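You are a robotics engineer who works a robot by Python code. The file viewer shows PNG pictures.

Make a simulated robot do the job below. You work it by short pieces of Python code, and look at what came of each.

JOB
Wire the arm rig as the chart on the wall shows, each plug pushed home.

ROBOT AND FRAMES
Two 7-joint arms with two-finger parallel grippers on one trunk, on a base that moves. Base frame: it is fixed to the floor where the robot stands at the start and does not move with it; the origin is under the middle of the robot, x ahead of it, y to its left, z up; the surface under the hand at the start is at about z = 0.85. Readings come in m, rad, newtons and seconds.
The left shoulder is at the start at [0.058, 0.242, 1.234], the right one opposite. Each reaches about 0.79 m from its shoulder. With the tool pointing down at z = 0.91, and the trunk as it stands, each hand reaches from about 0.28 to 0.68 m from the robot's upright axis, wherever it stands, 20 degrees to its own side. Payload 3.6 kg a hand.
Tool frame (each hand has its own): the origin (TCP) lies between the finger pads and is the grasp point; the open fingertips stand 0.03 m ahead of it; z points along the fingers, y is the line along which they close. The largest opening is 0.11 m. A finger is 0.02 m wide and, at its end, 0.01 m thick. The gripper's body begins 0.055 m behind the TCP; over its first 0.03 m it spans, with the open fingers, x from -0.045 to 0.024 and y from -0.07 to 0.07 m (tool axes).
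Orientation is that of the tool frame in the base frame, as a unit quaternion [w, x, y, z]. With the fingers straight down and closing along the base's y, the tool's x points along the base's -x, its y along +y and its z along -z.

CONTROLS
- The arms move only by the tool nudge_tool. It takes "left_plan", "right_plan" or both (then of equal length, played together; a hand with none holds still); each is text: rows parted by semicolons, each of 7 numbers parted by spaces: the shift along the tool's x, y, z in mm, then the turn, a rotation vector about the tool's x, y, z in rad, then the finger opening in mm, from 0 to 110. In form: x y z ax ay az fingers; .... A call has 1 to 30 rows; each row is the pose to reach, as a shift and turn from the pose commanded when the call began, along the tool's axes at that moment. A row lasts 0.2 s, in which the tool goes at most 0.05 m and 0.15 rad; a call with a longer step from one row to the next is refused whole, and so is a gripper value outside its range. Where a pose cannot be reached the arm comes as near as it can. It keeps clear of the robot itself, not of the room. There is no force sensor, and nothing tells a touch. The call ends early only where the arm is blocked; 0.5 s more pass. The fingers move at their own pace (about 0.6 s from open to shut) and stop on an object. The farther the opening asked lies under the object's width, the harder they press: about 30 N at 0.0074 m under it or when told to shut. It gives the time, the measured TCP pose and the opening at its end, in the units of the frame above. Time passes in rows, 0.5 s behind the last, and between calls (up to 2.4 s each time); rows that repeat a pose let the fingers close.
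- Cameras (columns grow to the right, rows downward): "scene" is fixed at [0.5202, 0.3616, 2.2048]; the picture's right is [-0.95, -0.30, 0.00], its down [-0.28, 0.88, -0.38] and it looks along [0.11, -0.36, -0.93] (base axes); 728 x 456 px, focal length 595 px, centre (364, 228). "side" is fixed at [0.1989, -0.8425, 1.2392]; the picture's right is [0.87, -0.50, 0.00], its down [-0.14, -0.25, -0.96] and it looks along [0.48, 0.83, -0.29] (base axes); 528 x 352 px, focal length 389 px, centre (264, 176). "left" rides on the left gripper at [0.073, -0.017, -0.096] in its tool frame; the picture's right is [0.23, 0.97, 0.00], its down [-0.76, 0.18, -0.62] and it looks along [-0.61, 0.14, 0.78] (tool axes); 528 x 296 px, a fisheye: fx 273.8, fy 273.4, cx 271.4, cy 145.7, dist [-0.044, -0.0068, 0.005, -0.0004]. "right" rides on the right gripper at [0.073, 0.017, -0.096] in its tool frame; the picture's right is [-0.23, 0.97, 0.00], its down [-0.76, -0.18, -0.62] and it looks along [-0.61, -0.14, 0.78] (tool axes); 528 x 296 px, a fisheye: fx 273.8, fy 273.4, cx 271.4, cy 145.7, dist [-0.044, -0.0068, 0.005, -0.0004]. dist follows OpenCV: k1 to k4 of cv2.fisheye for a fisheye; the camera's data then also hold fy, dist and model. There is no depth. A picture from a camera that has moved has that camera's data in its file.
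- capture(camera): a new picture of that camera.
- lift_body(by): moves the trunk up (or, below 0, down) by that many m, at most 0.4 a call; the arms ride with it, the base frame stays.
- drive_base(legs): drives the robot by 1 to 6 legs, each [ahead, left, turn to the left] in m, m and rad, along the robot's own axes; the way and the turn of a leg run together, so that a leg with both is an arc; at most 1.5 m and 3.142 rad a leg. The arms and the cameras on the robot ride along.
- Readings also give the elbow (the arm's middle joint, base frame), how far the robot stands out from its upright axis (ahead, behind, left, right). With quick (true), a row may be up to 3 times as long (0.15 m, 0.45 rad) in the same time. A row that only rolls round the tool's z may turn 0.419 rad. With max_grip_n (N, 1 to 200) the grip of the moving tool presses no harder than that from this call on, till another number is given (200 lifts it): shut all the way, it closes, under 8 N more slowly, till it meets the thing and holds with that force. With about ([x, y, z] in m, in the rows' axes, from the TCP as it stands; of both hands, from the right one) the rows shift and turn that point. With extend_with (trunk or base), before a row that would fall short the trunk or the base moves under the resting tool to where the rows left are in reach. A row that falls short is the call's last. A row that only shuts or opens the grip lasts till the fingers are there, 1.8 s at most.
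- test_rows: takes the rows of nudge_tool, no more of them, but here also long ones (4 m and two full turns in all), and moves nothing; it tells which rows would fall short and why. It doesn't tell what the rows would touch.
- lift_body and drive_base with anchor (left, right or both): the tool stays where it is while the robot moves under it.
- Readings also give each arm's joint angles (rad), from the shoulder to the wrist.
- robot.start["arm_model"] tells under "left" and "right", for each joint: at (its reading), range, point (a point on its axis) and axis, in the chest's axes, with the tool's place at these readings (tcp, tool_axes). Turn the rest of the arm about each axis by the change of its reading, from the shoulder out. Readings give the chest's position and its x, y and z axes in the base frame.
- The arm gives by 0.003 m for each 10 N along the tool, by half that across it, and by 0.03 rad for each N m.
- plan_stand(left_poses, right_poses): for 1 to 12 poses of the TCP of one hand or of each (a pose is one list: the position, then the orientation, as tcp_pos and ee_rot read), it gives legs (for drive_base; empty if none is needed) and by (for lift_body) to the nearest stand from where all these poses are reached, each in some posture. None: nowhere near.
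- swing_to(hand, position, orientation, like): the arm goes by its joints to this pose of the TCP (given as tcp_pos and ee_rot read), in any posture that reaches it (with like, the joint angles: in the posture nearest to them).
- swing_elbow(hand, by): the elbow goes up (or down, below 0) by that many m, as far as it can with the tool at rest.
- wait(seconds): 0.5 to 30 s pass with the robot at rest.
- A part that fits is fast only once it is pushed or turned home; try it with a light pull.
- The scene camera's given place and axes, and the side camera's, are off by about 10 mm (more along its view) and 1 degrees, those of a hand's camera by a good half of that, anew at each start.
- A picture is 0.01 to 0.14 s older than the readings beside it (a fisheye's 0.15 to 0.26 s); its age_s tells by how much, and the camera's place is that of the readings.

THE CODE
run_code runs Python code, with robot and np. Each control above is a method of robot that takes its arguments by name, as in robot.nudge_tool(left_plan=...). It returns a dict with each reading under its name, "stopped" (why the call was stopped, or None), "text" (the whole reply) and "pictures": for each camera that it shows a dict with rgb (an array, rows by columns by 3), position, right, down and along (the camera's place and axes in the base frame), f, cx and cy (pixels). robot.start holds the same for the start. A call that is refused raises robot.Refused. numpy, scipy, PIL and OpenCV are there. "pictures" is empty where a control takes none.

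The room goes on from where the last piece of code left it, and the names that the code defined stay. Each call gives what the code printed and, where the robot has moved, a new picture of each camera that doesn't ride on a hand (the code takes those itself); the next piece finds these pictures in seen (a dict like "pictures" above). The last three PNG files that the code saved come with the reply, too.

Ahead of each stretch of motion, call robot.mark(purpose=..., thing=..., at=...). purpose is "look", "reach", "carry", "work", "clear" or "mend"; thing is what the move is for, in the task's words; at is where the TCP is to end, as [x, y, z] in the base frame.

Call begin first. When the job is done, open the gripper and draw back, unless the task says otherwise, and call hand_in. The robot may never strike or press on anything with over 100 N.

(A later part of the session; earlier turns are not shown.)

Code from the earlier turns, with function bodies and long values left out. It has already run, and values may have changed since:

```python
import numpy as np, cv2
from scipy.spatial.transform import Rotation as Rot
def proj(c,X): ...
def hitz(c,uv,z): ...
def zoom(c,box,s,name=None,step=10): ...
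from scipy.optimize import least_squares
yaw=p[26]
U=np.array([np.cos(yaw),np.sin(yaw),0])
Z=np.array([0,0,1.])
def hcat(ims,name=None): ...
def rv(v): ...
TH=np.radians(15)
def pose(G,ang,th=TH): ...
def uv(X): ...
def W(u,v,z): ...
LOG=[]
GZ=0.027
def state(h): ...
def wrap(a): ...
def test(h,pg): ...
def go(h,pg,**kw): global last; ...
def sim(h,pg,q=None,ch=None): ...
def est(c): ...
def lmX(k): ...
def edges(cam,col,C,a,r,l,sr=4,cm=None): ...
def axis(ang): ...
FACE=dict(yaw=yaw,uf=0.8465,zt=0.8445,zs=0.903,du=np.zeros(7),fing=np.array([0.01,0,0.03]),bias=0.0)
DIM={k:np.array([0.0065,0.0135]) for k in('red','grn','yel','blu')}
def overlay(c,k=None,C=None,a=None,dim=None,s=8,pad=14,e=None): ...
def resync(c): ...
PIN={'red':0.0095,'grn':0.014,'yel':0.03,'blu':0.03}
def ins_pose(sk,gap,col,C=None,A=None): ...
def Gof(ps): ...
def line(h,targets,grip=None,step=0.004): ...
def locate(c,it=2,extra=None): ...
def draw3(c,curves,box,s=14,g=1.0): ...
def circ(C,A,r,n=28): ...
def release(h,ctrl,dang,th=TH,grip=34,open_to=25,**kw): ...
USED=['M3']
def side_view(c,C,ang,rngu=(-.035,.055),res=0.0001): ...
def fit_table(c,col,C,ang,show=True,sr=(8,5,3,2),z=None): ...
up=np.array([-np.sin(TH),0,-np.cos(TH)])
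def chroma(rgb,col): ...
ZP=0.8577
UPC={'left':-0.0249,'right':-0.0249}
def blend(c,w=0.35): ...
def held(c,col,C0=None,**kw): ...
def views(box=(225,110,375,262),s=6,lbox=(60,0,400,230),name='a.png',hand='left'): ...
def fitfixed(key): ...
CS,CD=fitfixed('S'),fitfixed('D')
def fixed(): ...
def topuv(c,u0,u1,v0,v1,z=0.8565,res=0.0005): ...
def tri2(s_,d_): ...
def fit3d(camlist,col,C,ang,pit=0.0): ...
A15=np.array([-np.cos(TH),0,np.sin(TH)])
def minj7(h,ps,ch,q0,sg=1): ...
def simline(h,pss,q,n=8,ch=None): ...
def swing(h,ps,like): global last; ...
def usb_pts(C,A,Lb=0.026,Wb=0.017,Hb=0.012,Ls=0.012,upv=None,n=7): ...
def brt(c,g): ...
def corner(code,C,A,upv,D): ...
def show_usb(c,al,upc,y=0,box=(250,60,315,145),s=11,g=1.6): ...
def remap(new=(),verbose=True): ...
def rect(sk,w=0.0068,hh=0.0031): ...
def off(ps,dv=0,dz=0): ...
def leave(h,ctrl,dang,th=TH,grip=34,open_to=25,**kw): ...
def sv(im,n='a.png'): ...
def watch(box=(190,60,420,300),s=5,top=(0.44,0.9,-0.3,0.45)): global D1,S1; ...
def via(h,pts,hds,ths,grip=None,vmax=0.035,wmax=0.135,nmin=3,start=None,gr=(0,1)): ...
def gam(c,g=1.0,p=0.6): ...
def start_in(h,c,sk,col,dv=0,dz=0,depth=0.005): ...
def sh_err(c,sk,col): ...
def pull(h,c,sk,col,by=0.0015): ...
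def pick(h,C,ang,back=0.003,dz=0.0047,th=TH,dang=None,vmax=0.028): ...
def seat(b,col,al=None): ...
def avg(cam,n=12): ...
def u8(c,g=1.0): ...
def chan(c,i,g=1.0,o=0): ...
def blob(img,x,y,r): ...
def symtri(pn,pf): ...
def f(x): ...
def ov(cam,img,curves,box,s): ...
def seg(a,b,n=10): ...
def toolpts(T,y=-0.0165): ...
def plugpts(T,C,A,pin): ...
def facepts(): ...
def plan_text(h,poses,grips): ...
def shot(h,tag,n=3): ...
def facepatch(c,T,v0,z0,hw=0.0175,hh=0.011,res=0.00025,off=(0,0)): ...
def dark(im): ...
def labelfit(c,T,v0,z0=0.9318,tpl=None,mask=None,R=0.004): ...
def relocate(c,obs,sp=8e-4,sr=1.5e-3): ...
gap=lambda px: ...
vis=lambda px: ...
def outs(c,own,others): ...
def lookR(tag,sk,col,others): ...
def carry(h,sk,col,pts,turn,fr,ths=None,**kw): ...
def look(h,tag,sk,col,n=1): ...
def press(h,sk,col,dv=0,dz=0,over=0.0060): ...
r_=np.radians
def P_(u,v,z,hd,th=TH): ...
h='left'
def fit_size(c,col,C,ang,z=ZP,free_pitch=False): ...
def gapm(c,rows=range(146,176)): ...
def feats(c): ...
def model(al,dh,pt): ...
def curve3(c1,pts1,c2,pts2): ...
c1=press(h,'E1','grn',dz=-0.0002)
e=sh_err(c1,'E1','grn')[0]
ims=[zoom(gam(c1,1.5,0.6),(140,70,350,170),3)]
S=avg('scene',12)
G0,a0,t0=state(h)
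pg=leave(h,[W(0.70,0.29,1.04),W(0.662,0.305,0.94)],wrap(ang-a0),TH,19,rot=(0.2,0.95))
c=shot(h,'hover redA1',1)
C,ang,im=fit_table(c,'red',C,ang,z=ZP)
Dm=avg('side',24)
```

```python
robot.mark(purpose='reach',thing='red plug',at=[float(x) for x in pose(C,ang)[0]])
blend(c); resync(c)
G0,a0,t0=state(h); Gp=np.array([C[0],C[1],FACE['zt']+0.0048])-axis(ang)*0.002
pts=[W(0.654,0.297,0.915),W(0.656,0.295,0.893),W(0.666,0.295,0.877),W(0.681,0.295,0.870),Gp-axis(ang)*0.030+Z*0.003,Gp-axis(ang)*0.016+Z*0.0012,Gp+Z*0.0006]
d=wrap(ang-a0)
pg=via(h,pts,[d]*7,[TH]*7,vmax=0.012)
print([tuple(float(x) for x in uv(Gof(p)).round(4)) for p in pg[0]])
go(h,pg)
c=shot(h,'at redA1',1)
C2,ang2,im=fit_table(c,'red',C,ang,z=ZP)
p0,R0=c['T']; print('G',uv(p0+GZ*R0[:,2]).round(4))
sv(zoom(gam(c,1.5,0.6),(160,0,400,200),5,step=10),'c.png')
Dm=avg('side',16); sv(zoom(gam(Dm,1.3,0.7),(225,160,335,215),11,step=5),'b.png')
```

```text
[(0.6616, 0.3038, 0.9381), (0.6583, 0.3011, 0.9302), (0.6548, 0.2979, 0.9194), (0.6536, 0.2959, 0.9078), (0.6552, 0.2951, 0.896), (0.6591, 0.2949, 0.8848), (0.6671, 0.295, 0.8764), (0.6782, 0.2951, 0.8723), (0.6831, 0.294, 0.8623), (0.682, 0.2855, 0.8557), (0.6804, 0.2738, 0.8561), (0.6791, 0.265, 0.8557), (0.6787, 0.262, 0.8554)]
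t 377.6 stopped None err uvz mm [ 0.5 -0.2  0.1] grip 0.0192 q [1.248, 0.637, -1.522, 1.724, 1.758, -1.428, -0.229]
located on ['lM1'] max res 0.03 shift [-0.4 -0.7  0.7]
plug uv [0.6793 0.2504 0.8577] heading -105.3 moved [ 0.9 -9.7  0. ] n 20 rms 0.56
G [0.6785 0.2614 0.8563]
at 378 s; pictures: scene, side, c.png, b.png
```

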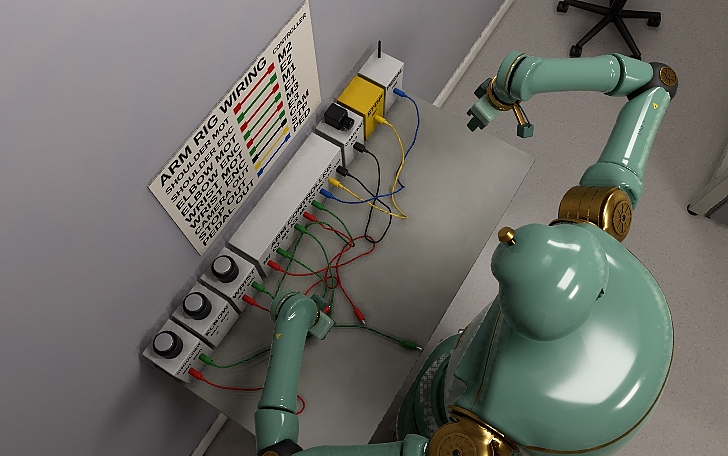

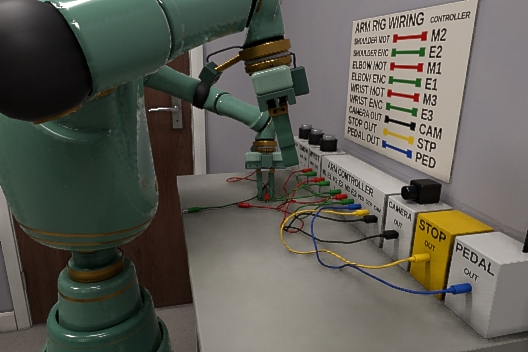

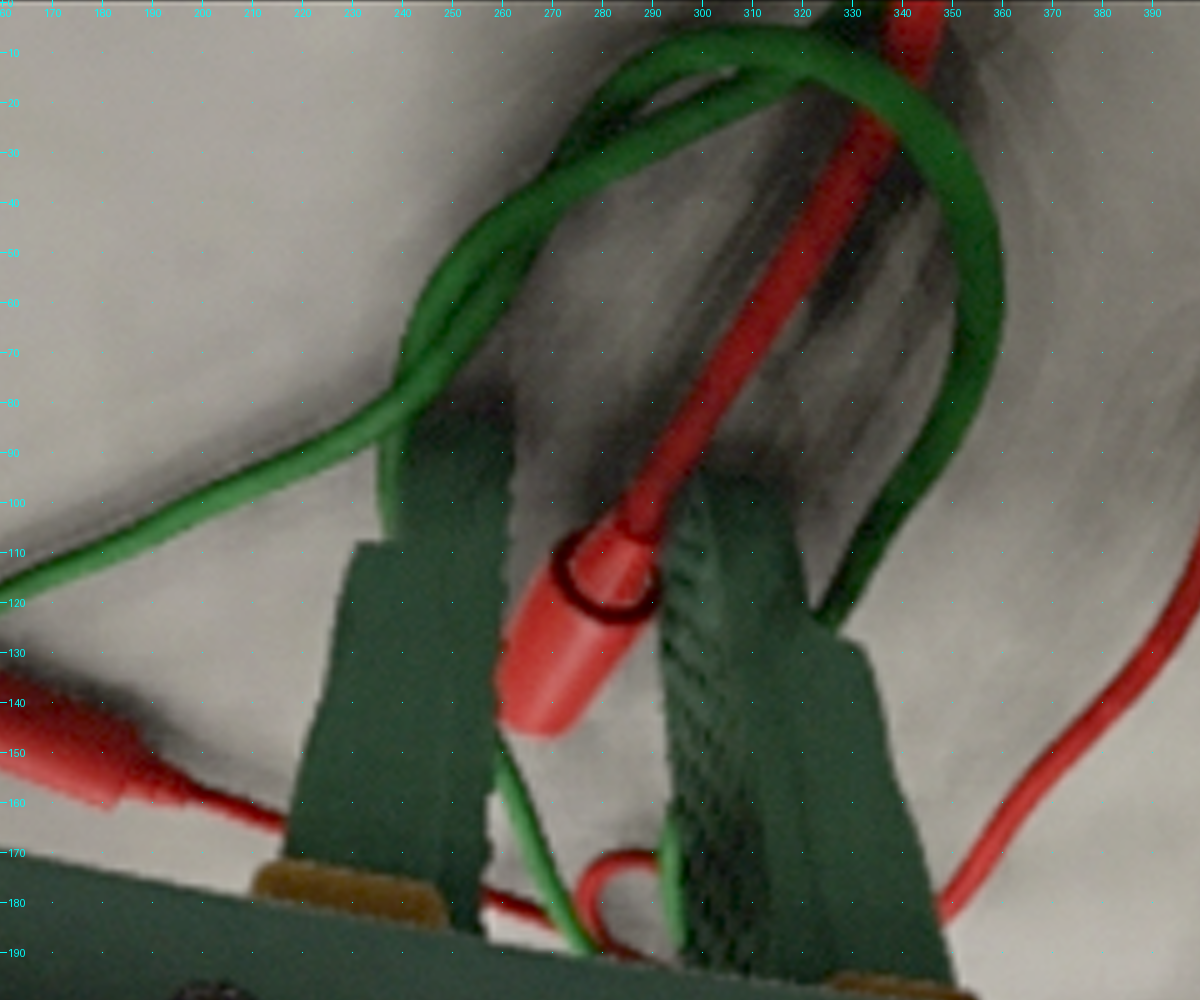

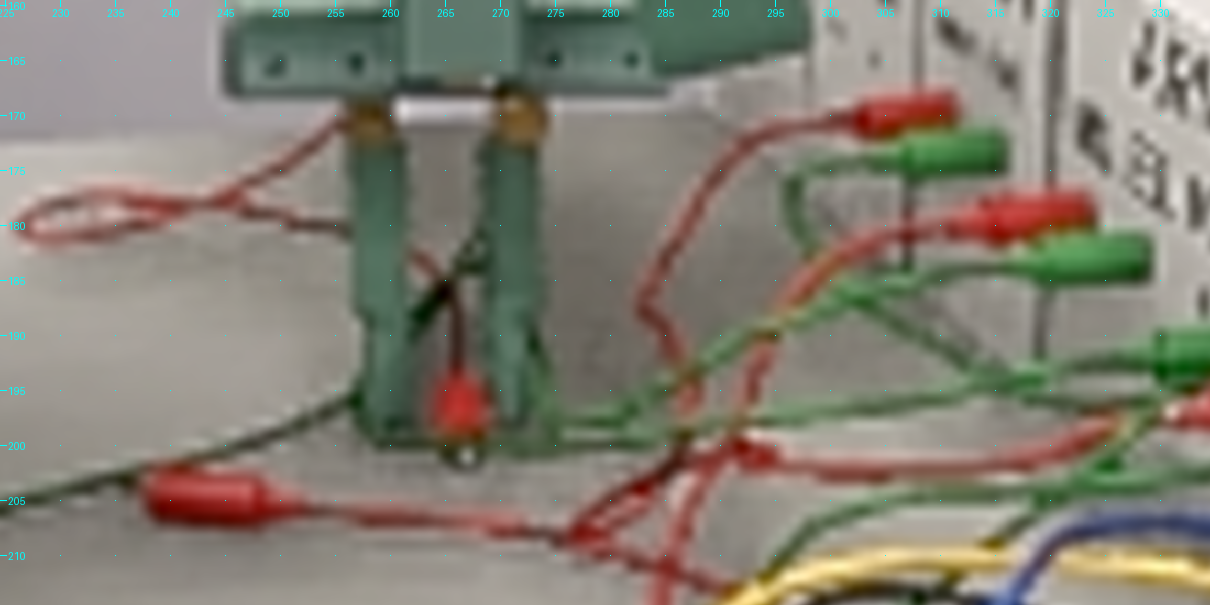

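```python
def fit5(c,col,C0,ang,pit=0.0,sz=0.004,srs=(8,5,3,2,2),bias=None):
    cam=est(c); r,l=DIM[col]; x=np.array([*C0,ang,pit]); bias=FACE['bias'] if bias is None else bias
    def Ax(x): return axis(x[3])*np.cos(x[4])+Z*np.sin(x[4])
    def Rx(x): return rv([0,0,x[3]])@rv([0,-x[4],0])
    for s_ in srs:
        e=edges(cam,col,x[:3],Ax(x),r,l,sr=s_); R0=Rx(x)
        def f(x): return np.r_[(((proj(cam,x[:3]+e['S'][:,None]*l*Ax(x)+r*e['E']@(Rx(x)@R0.T).T)-e['px'])*e['n']).sum(1)+bias)/0.4,(x[2]-C0[2])/sz]
        s=least_squares(f,x,x_scale=[1e-3,1e-3,1e-3,.05,.05],loss='cauchy',f_scale=1.5 if s_<4 else 5); x=s.x
    print('C',uv(x[:3]).round(4),'hdg %.1f pitch %.1f'%(np.degrees(wrap(x[3]-yaw)),np.degrees(x[4])),'n',len(e['S']),'rms %.2f'%(np.std(s.fun)*.4))
    return x,overlay(c,C=x[:3],a=Ax(x),dim=DIM[col],e=e,s=8)
c=shot(h,'at redA1 b',1)
ims=[]
for pit,z0 in [(0,ZP),(-0.15,ZP+0.002),(-0.3,ZP+0.004)]:
    x,im=fit5(c,'red',W(0.679,0.247,z0),yaw+r_(-103),pit); ims.append(im)
    Ax_=axis(x[3])*np.cos(x[4])+Z*np.sin(x[4]); print('   side px: rear, front, tip',proj(CD,np.array([x[:3]-Ax_*0.0133,x[:3]+Ax_*0.0133,x[:3]+Ax_*0.0228])).round(1).tolist())
print('before',proj(CD,np.array([C-axis(ang)*0.0133,C+axis(ang)*0.0133,C+axis(ang)*0.0228])).round(1).tolist())
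sv(hcat(ims),'a.png')
Dm=avg('side',40); sv(zoom(gam(Dm,1.3,0.7),(250,180,285,210),30,step=5),'b.png')
S=avg('scene',12); sv(topuv(dict(S,rgb=S['rgb'].astype(np.uint8)),0.56,0.8,0.12,0.36,res=0.00025),'c.png')
```

```text
located on ['lM1'] max res 0.03 shift [-0.4 -0.7  0.7]
C [0.6779 0.2469 0.859 ] hdg -103.9 pitch -5.4 n 34 rms 0.57
   side px: rear, front, tip [[266.1, 195.5], [266.3, 199.6], [266.3, 201.1]]
C [0.6779 0.247  0.859 ] hdg -104.1 pitch -5.4 n 33 rms 0.49
   side px: rear, front, tip [[266.1, 195.5], [266.2, 199.5], [266.3, 201.0]]
C [0.6778 0.2471 0.8591] hdg -104.1 pitch -5.5 n 33 rms 0.50
   side px: rear, front, tip [[266.1, 195.4], [266.2, 199.5], [266.3, 201.0]]
before [[264.6, 194.8], [265.7, 198.0], [266.1, 199.1]]
at 378 s; pictures: a.png, b.png, c.png
```

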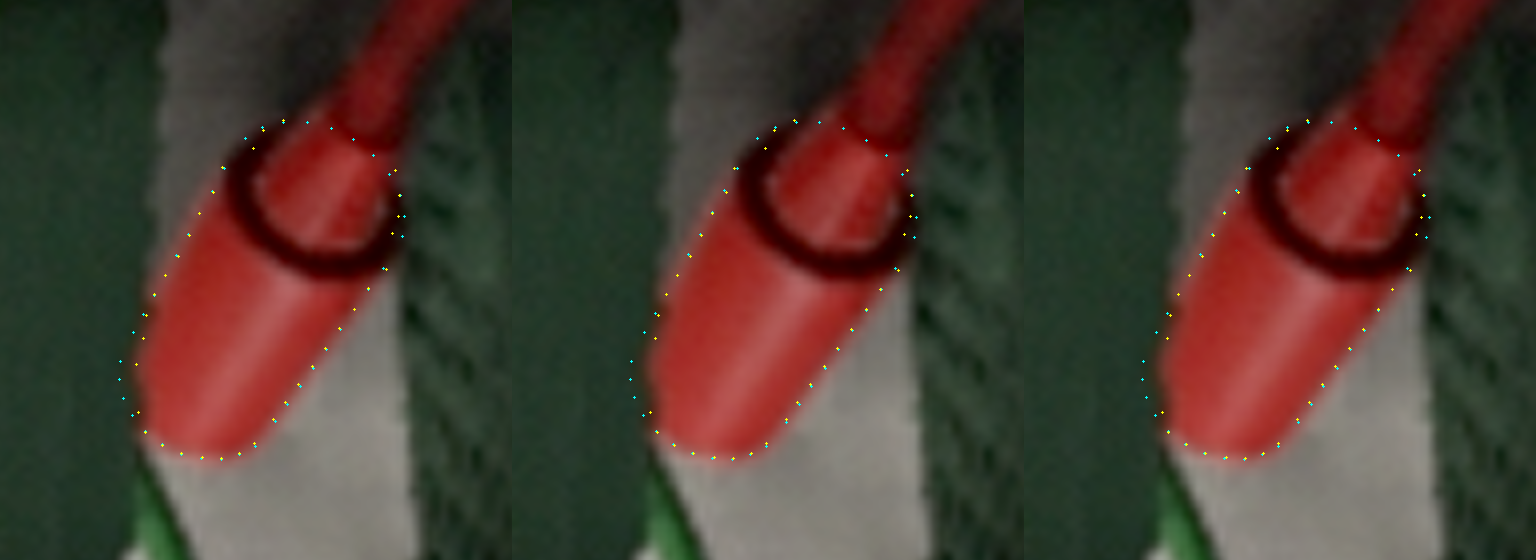

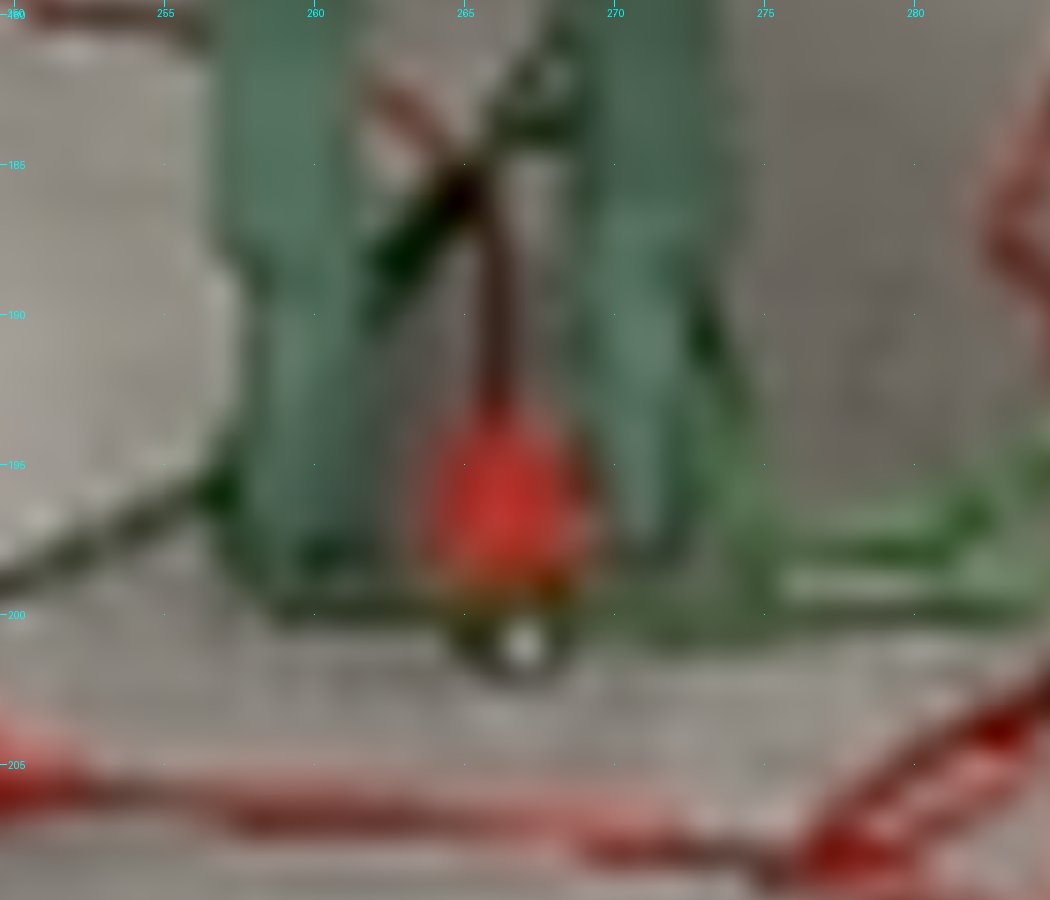

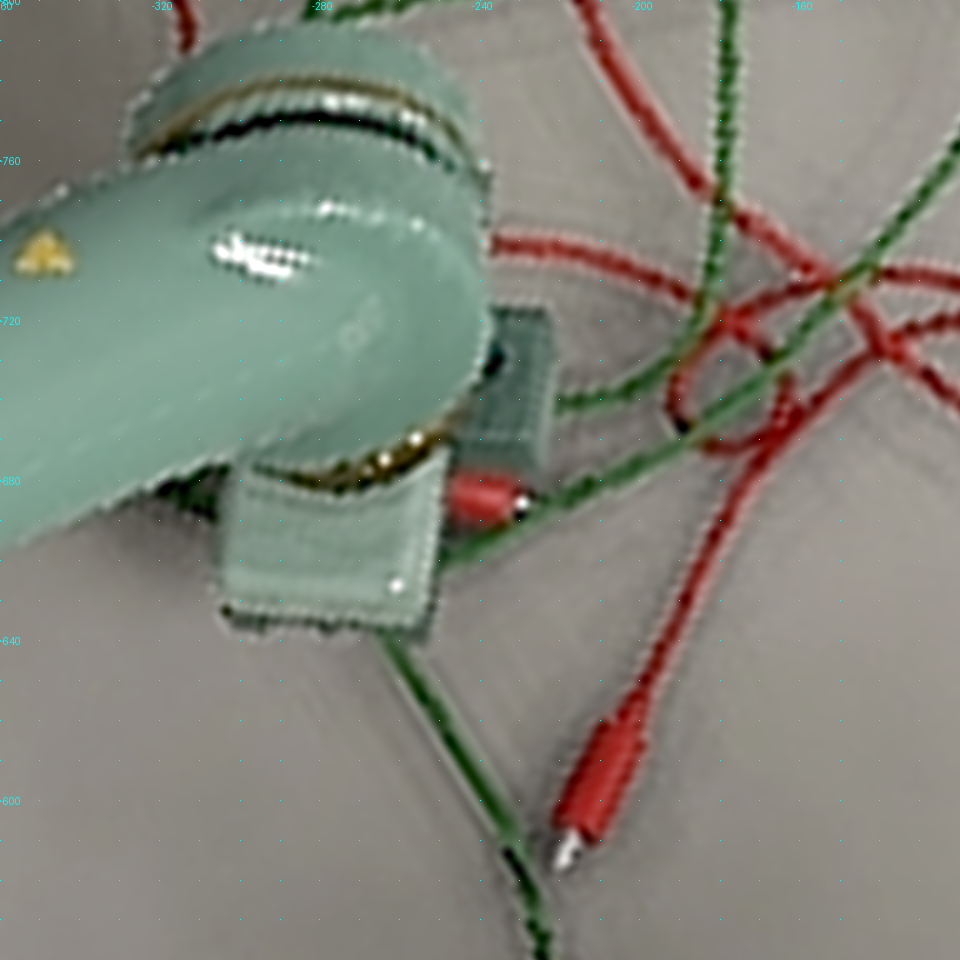

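```python
C=x[:3].copy(); ang=yaw+r_(-101)
blend(c); resync(c)
G0,a0,t0=state(h); lat=np.cross(Z,axis(ang))
Gp=np.array([C[0],C[1],FACE['zt']+0.0052])+axis(ang)*0.0005+lat*0.001
d=wrap(ang-a0)
pg=via(h,[(G0+Gp)/2+lat*0.0005,Gp],[d*0.6,d],[TH]*2,vmax=0.008)
go(h,pg)
c=shot(h,'at redA1 c',1)
x,im=fit5(c,'red',C+axis(ang)*0.002,yaw+r_(-104),-0.05)
p0,R0=c['T']; Gn=p0+GZ*R0[:,2]; print('G',uv(Gn).round(4),'plug ahead of G mm',round((x[:3]-Gn)@axis(ang)*1e3,1),'lat',round((x[:3]-Gn)@lat*1e3,1))
sv(im,'a.png'); sv(zoom(gam(c,1.5,0.6),(160,0,400,200),5,step=10),'c.png')
Dm=avg('side',30); sv(zoom(gam(Dm,1.3,0.7),(250,180,285,210),30,step=5),'b.png')
```

```text
t 378.9 stopped None err uvz mm [-0.1  1.3  0.8] grip 0.0192 q [1.253, 0.593, -1.525, 1.698, 1.773, -1.449, -0.26]
located on ['lM1', 'lE1'] max res 0.05 shift [-0.2 -0.5 -0.1]
C [0.6781 0.2436 0.8605] hdg -108.0 pitch -9.3 n 36 rms 0.59
G [0.6778 0.2468 0.856 ] plug ahead of G mm 3.1 lat 0.9
at 379 s; pictures: scene, side, a.png, c.png, b.png
```

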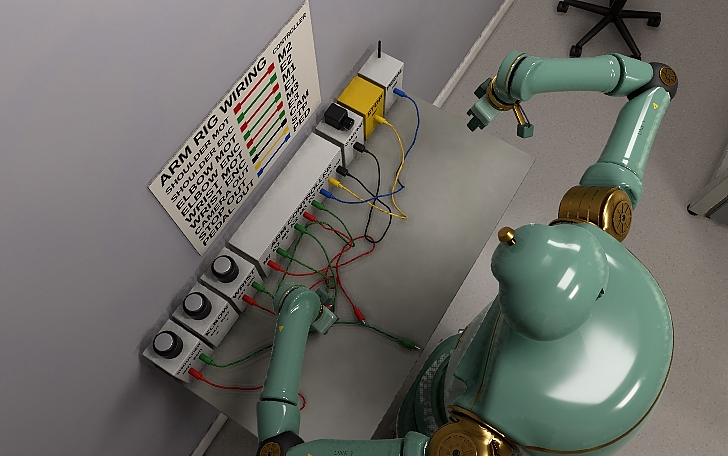

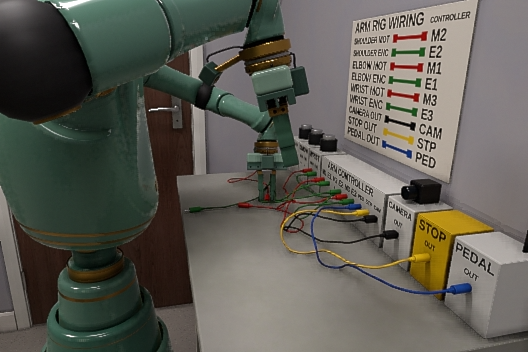

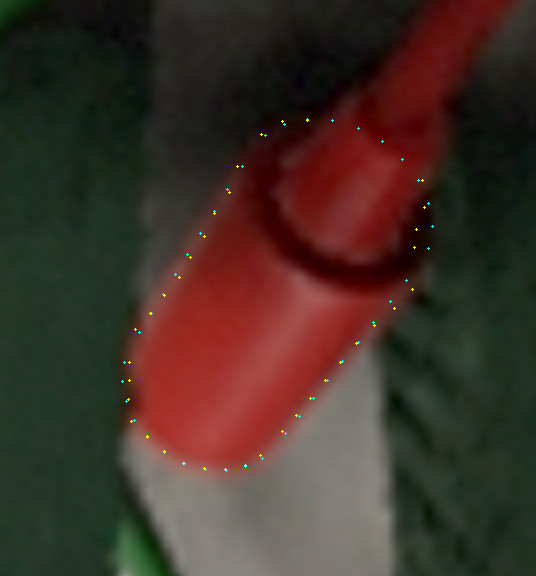

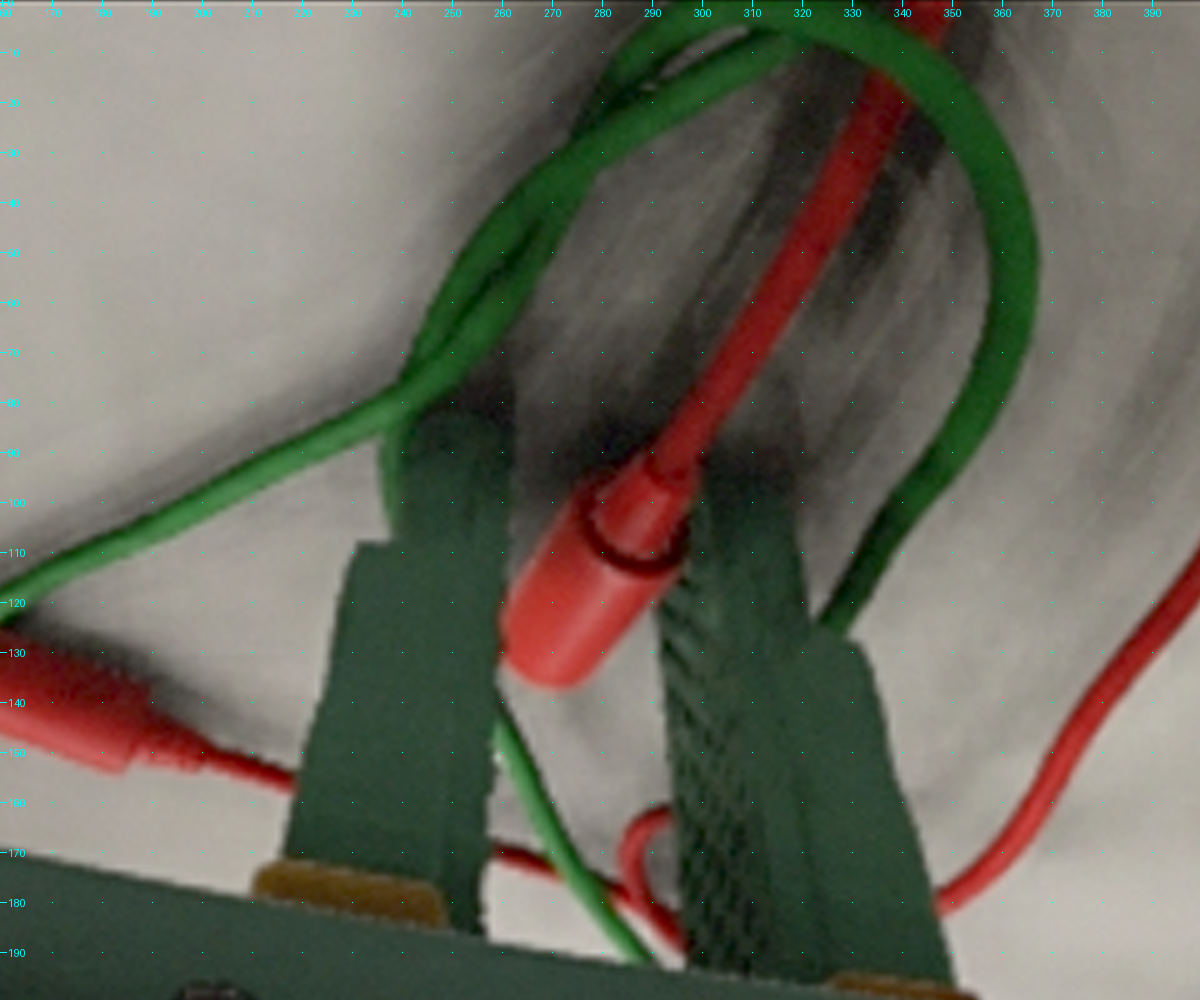

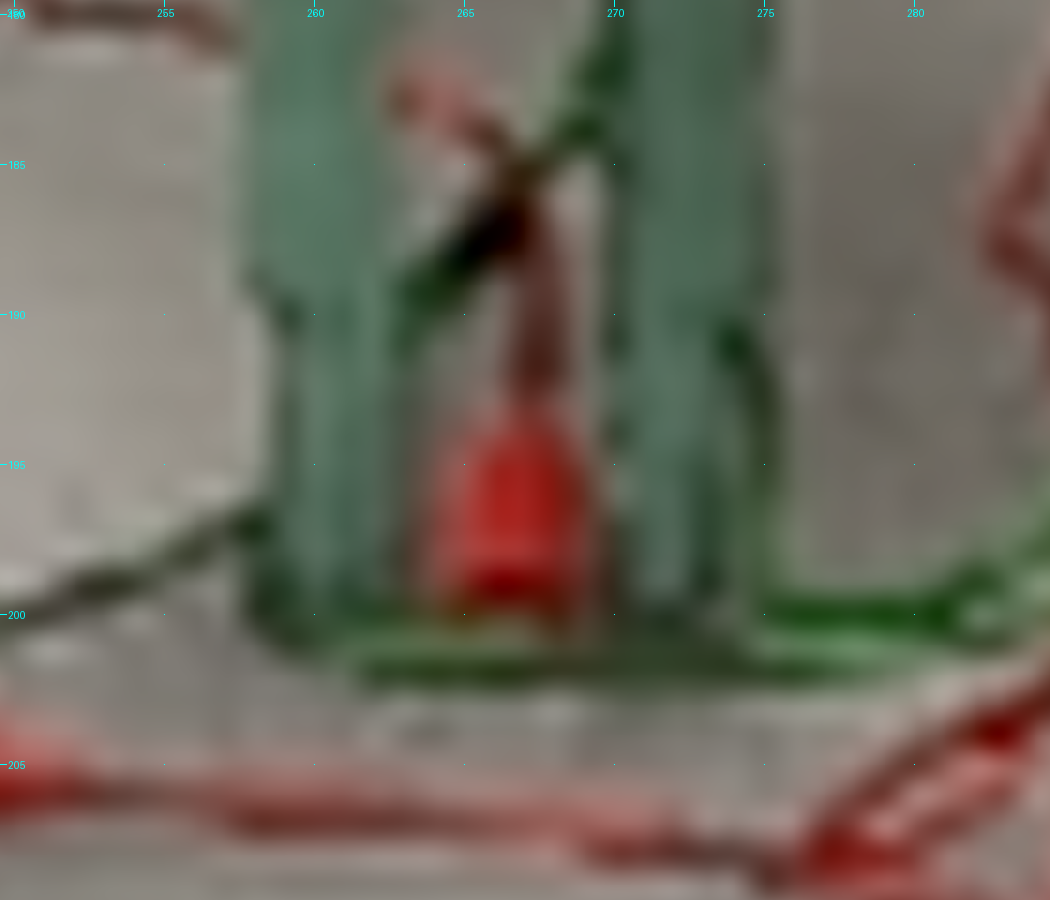

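```python
x_open=x.copy()
G0,a0,t0=state(h)
pe=pose(G0+lat*0.0005-Z*0.0004,a0-r_(1.5),TH)
go(h,([pe,pe],[19,0]))
b=shot(h,'held redA1',1)
def heldfit(b,col,C0,ang,pit,sz=0.004):
    x,im=fit5(b,col,C0,ang,pit,sz=sz,bias=-0.4); pp,Rr=b['T']
    A=Rr.T@(axis(x[3])*np.cos(x[4])+Z*np.sin(x[4])); Cc=Rr.T@(x[:3]-pp)
    print('   tool C',(Cc*1e3).round(2),'rel pitch %.1f yaw %.1f'%(np.degrees(np.arctan2(A@up,A@A15)),np.degrees(A[1])),'along %.2f up %.2f'%(Cc@A15*1e3,Cc@up*1e3))
    return x,Cc,A,im
G0,a0,t0=state(h); ims=[]
for pit,dz in [(-0.16,0),(-0.08,-0.002),(-0.24,0.001)]:
    x,Cc,A,im=heldfit(b,'red',x_open[:3]+Z*dz,a0,pit); ims.append(im)
sv(hcat(ims),'a.png'); sv(zoom(gam(b,1.5,0.6),(160,0,400,200),5,step=10),'c.png')
Dm=avg('side',30); sv(zoom(gam(Dm,1.3,0.7),(250,180,285,210),30,step=5),'b.png')
```

```text
t 379.6 stopped None err uvz mm [-0.8  0.2  1. ] grip 0.0127 q [1.253, 0.585, -1.522, 1.679, 1.794, -1.454, -0.298]
located on ['lE1'] max res 0.03 shift [-0.5 -0.5  0.1]
C [0.6795 0.2429 0.8585] hdg -93.1 pitch -1.3 n 25 rms 0.62
   tool C [-3.12  1.79 25.61] rel pitch -1.4 yaw 9.4 along 9.64 up -23.93
C [0.6794 0.2424 0.858 ] hdg -93.1 pitch -1.2 n 24 rms 0.55
   tool C [-3.39  1.86 26.25] rel pitch -1.2 yaw 9.4 along 10.07 up -24.48
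C [0.6795 0.2434 0.859 ] hdg -93.0 pitch -2.3 n 24 rms 0.52
   tool C [-2.7   1.73 25.  ] rel pitch -2.3 yaw 9.6 along 9.08 up -23.45
at 380 s; pictures: scene, side, a.png, c.png, b.png
```

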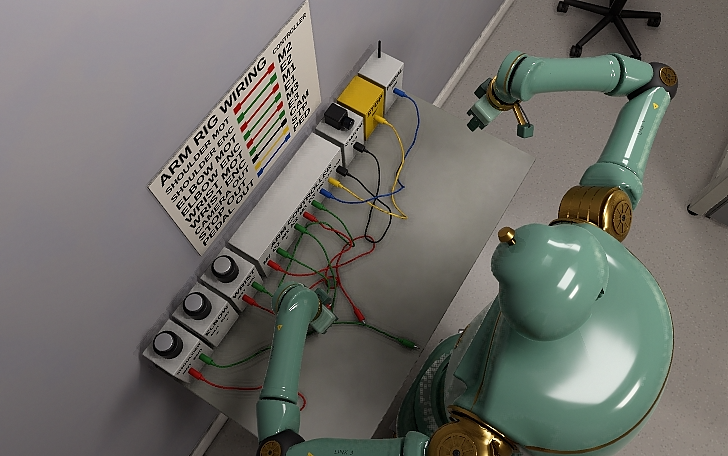

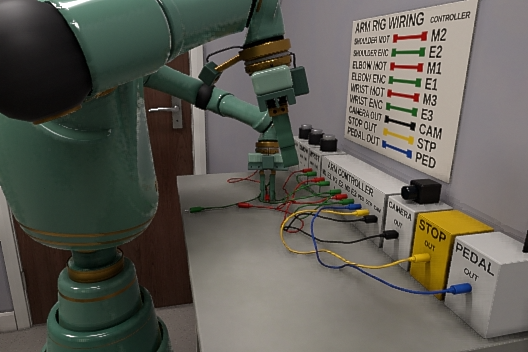

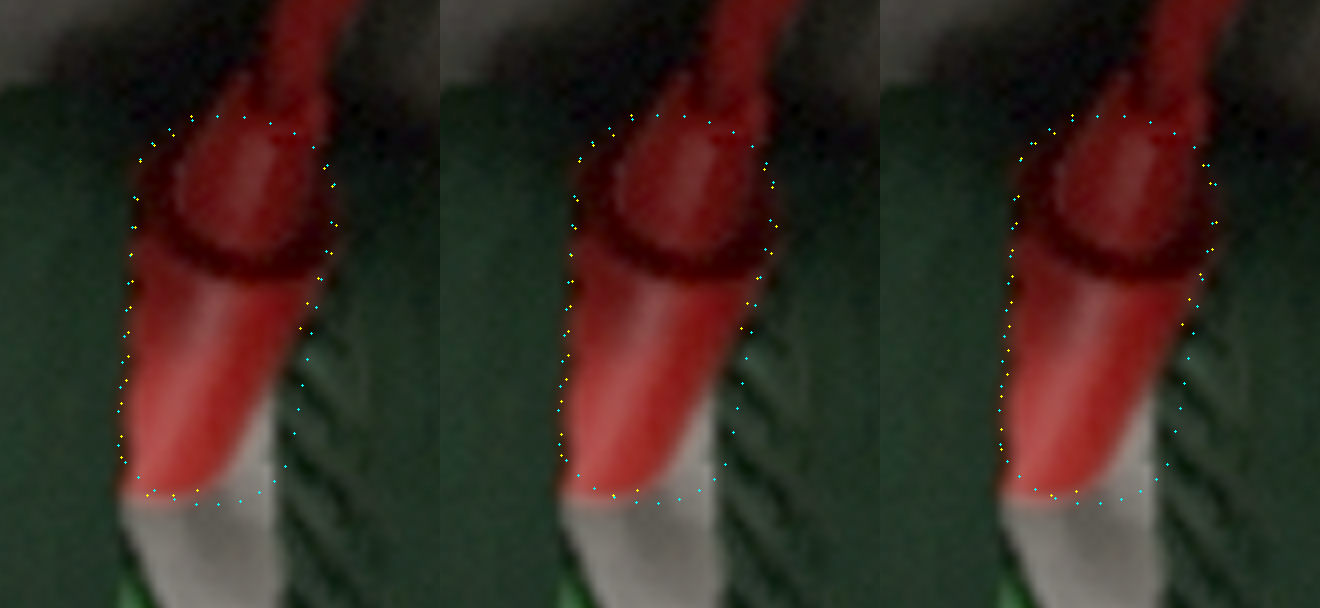

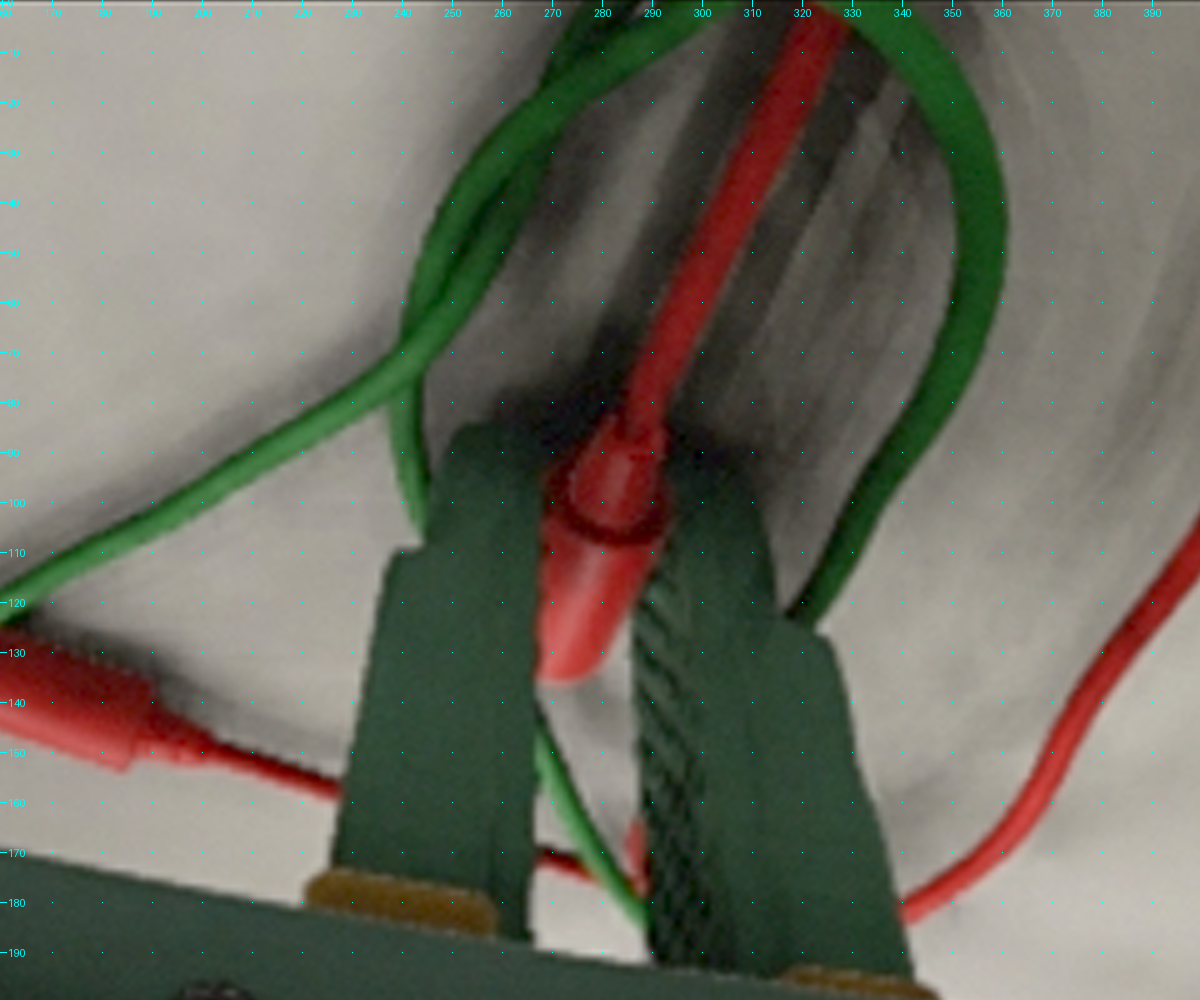

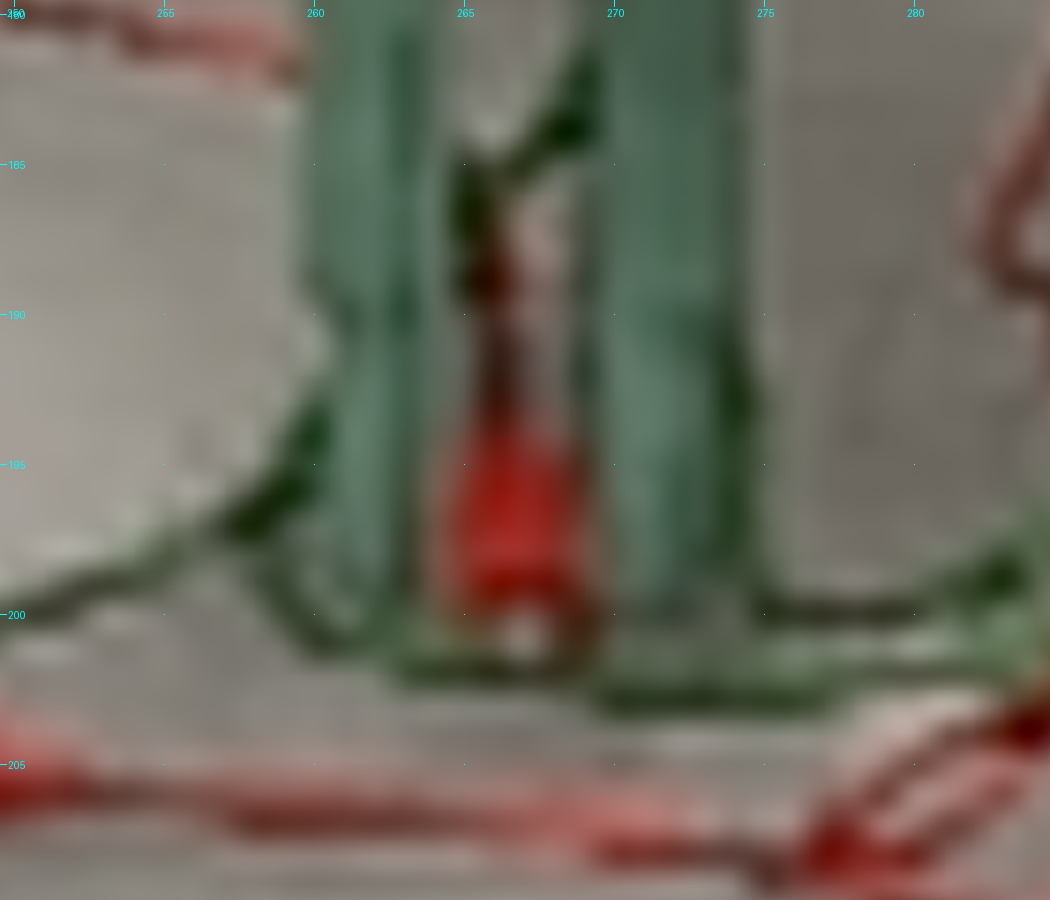

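```python
pt=r_(-9.0); HA=A15*np.cos(pt)+up*np.sin(pt); HC=A15*0.0091+up*(UPC[h]+0.0018)
th1=TH-pt
blend(b); resync(b)
G0,a0,t0=state(h); turn=wrap(yaw-a0); print(np.degrees(turn))
ps=ins_pose('M2',PIN['red']+0.008,'red'); p1=(ps[0]-U*0.006,ps[1])
pts=[W(0.680,0.249,0.885),W(0.700,0.222,0.935),W(0.745,0.175,0.945),W(0.778,0.156,0.922),Gof(p1)]
pg=via(h,pts,turn*np.array([0.02,0.25,0.72,0.98,1]),[TH,TH+0.03,th1-0.03,th1,th1],vmax=0.02)
pg=(pg[0]+[(ps[0]-U*0.002,ps[1]),ps],pg[1]+[0,0])
print(np.degrees(Rot.from_matrix(pg[0][-3][1].T@ps[1]).magnitude())); sim(h,pg); test(h,pg)
robot.mark(purpose='carry',thing='red plug to M2',at=[float(x) for x in ps[0]])
go(h,pg)
c=look(h,'pre M2','M2','red')
print({k:v.round(2) for k,v in c['rlm'].items()})
cSM=[b_ for b_ in LOG if b_['tag']=='pre SM b'][0]
sv(hcat([zoom(gam(x_,1.5,0.6),(255,65,305,145),9,step=5) for x_ in (cSM,b,c)]),'c.png')
watch(box=(200,140,360,240),s=7,top=(0.42,0.9,0.0,0.6))
```

```text
102.55796237175073
2.3819111703467708e-14
sim end q [ 1.45  0.14 -1.66  1.33  1.41 -1.52  1.76] min margin 0.54 err 0.0000 elbow [0.59 0.41 1.16]
21 rows: every row is in reach
t 384.1 stopped None err uvz mm [-0.3 -1.  -0.7] grip 0.0126 q [1.45, 0.145, -1.653, 1.347, 1.401, -1.529, 1.772]
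located on ['EM', 'EE', 'lWE', 'lPED', 'lSTP', 't0', 't1'] max res 0.13 shift [-1.3  0.9  1.1]
shoulder-socket uvz mm [-19.33  -0.14   0.46] tip [-9.83 -0.16  0.51] axis [ 1.    -0.002  0.006] | vs cmd [-2.  -0.1  0.3]
{'EM': array([-0.06, -0.04]), 'EE': array([0.02, 0.02]), 'lWE': array([0.08, 0.13]), 'lPED': array([-0.02, -0.01]), 'lSTP': array([-0.03, -0.06]), 't0': array([ 0.  , -0.04]), 't1': array([0.03, 0.03])}
at 384 s; pictures: scene, side, c.png, b.png, a.png
```

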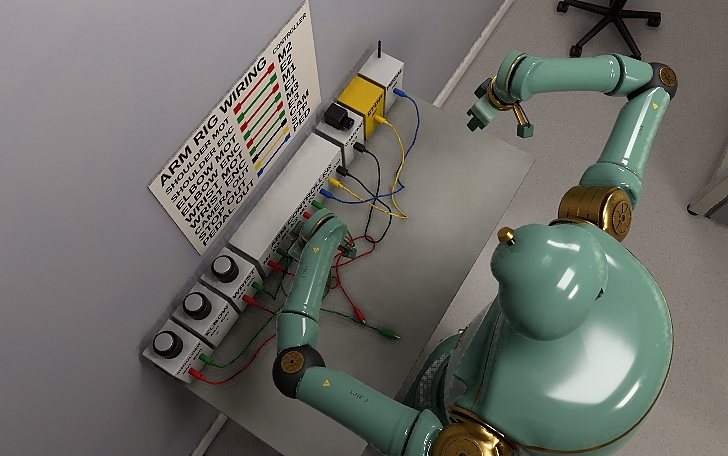

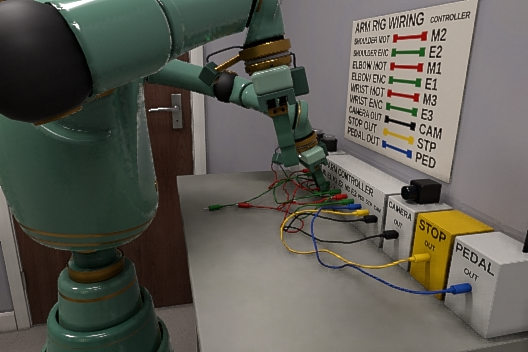

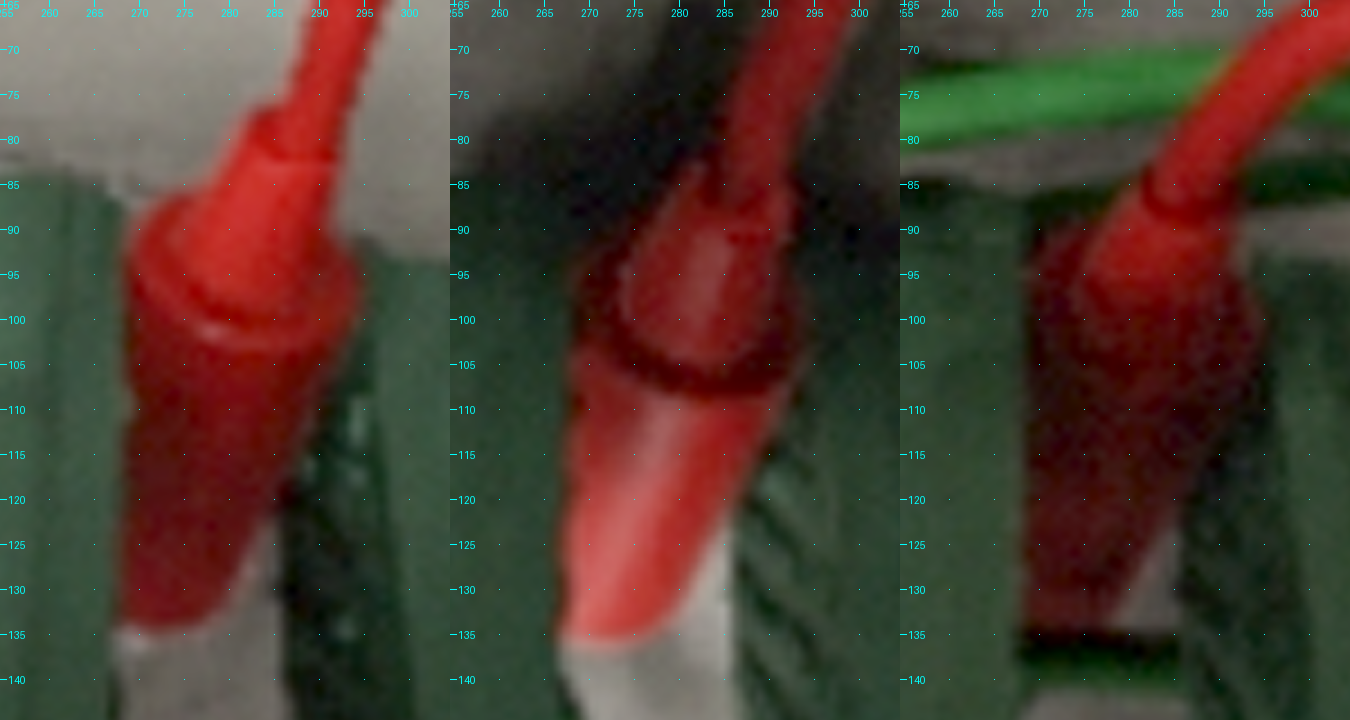

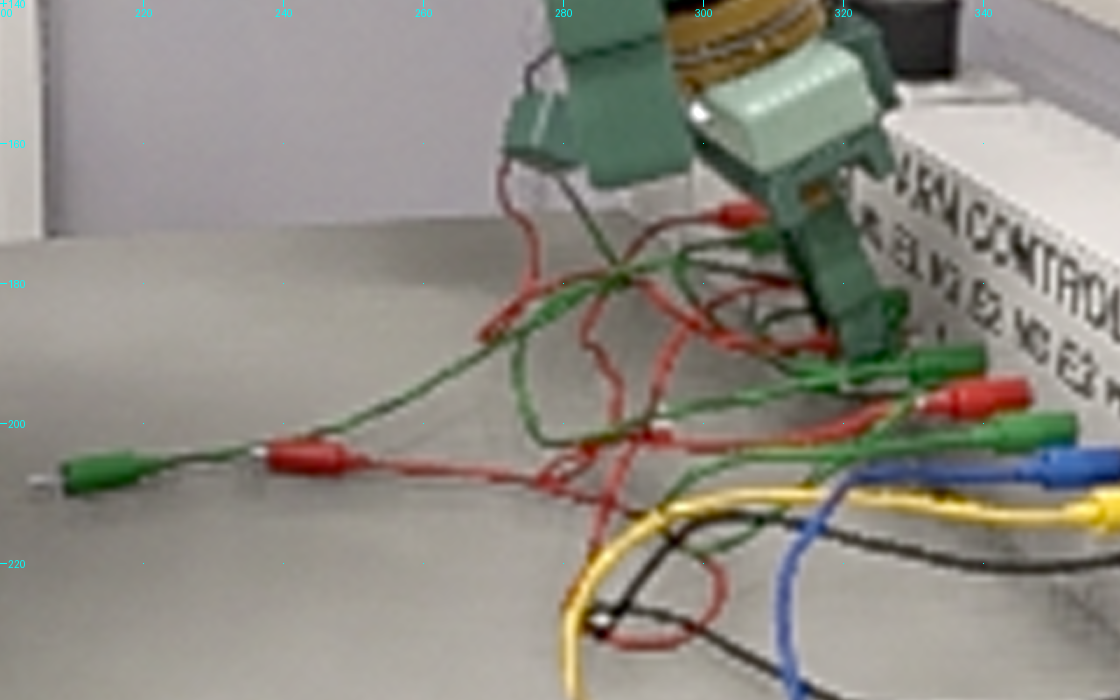

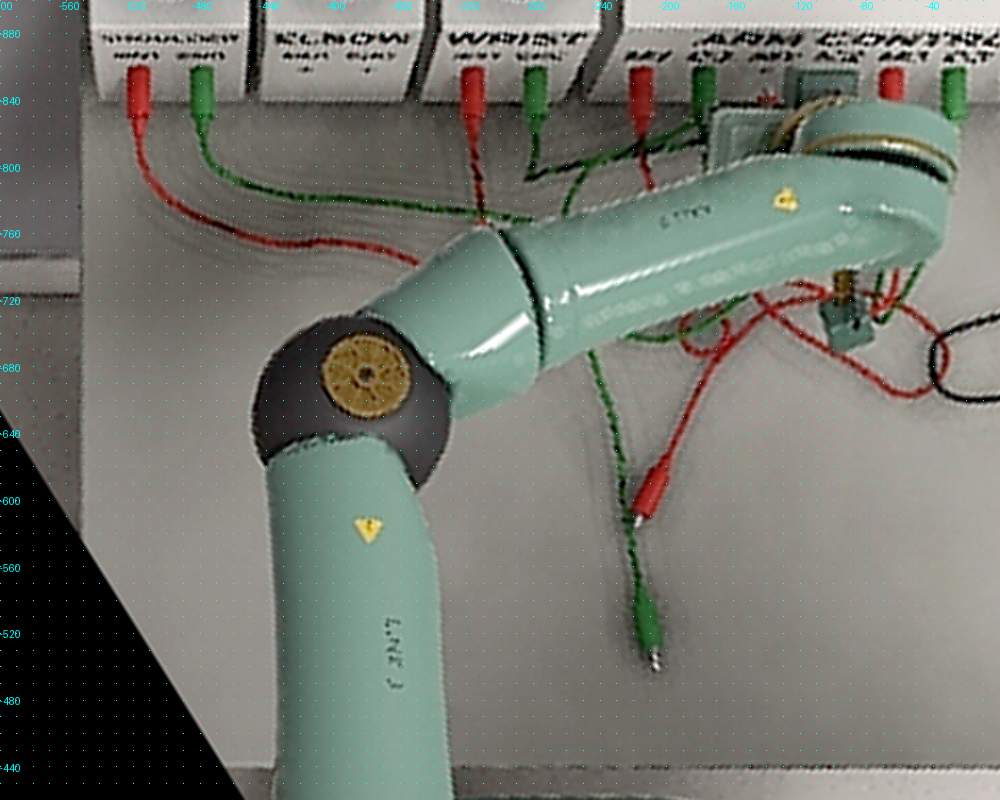

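```python
c=look(h,'pre M2 b','M2','red')
sv(zoom(gam(c,1.3,0.6),(0,0,528,296),2.5,step=20),'a.png')
sv(zoom(gam(c,1.8,0.55),(170,30,400,200),5.5,step=10),'c.png')
Dm=avg('side',40); sv(zoom(gam(Dm,1.4,0.7),(260,165,345,210),15,step=5),'b.png')
```

```text
located on ['EM', 'EE', 'lWE', 'lPED', 'lSTP', 't0', 't1'] max res 0.14 shift [-1.3  0.9  1.1]
shoulder-socket uvz mm [-19.33  -0.14   0.46] tip [-9.83 -0.16  0.51] axis [ 1.    -0.002  0.006] | vs cmd [-2.  -0.1  0.3]
at 384 s; pictures: a.png, c.png, b.png
```

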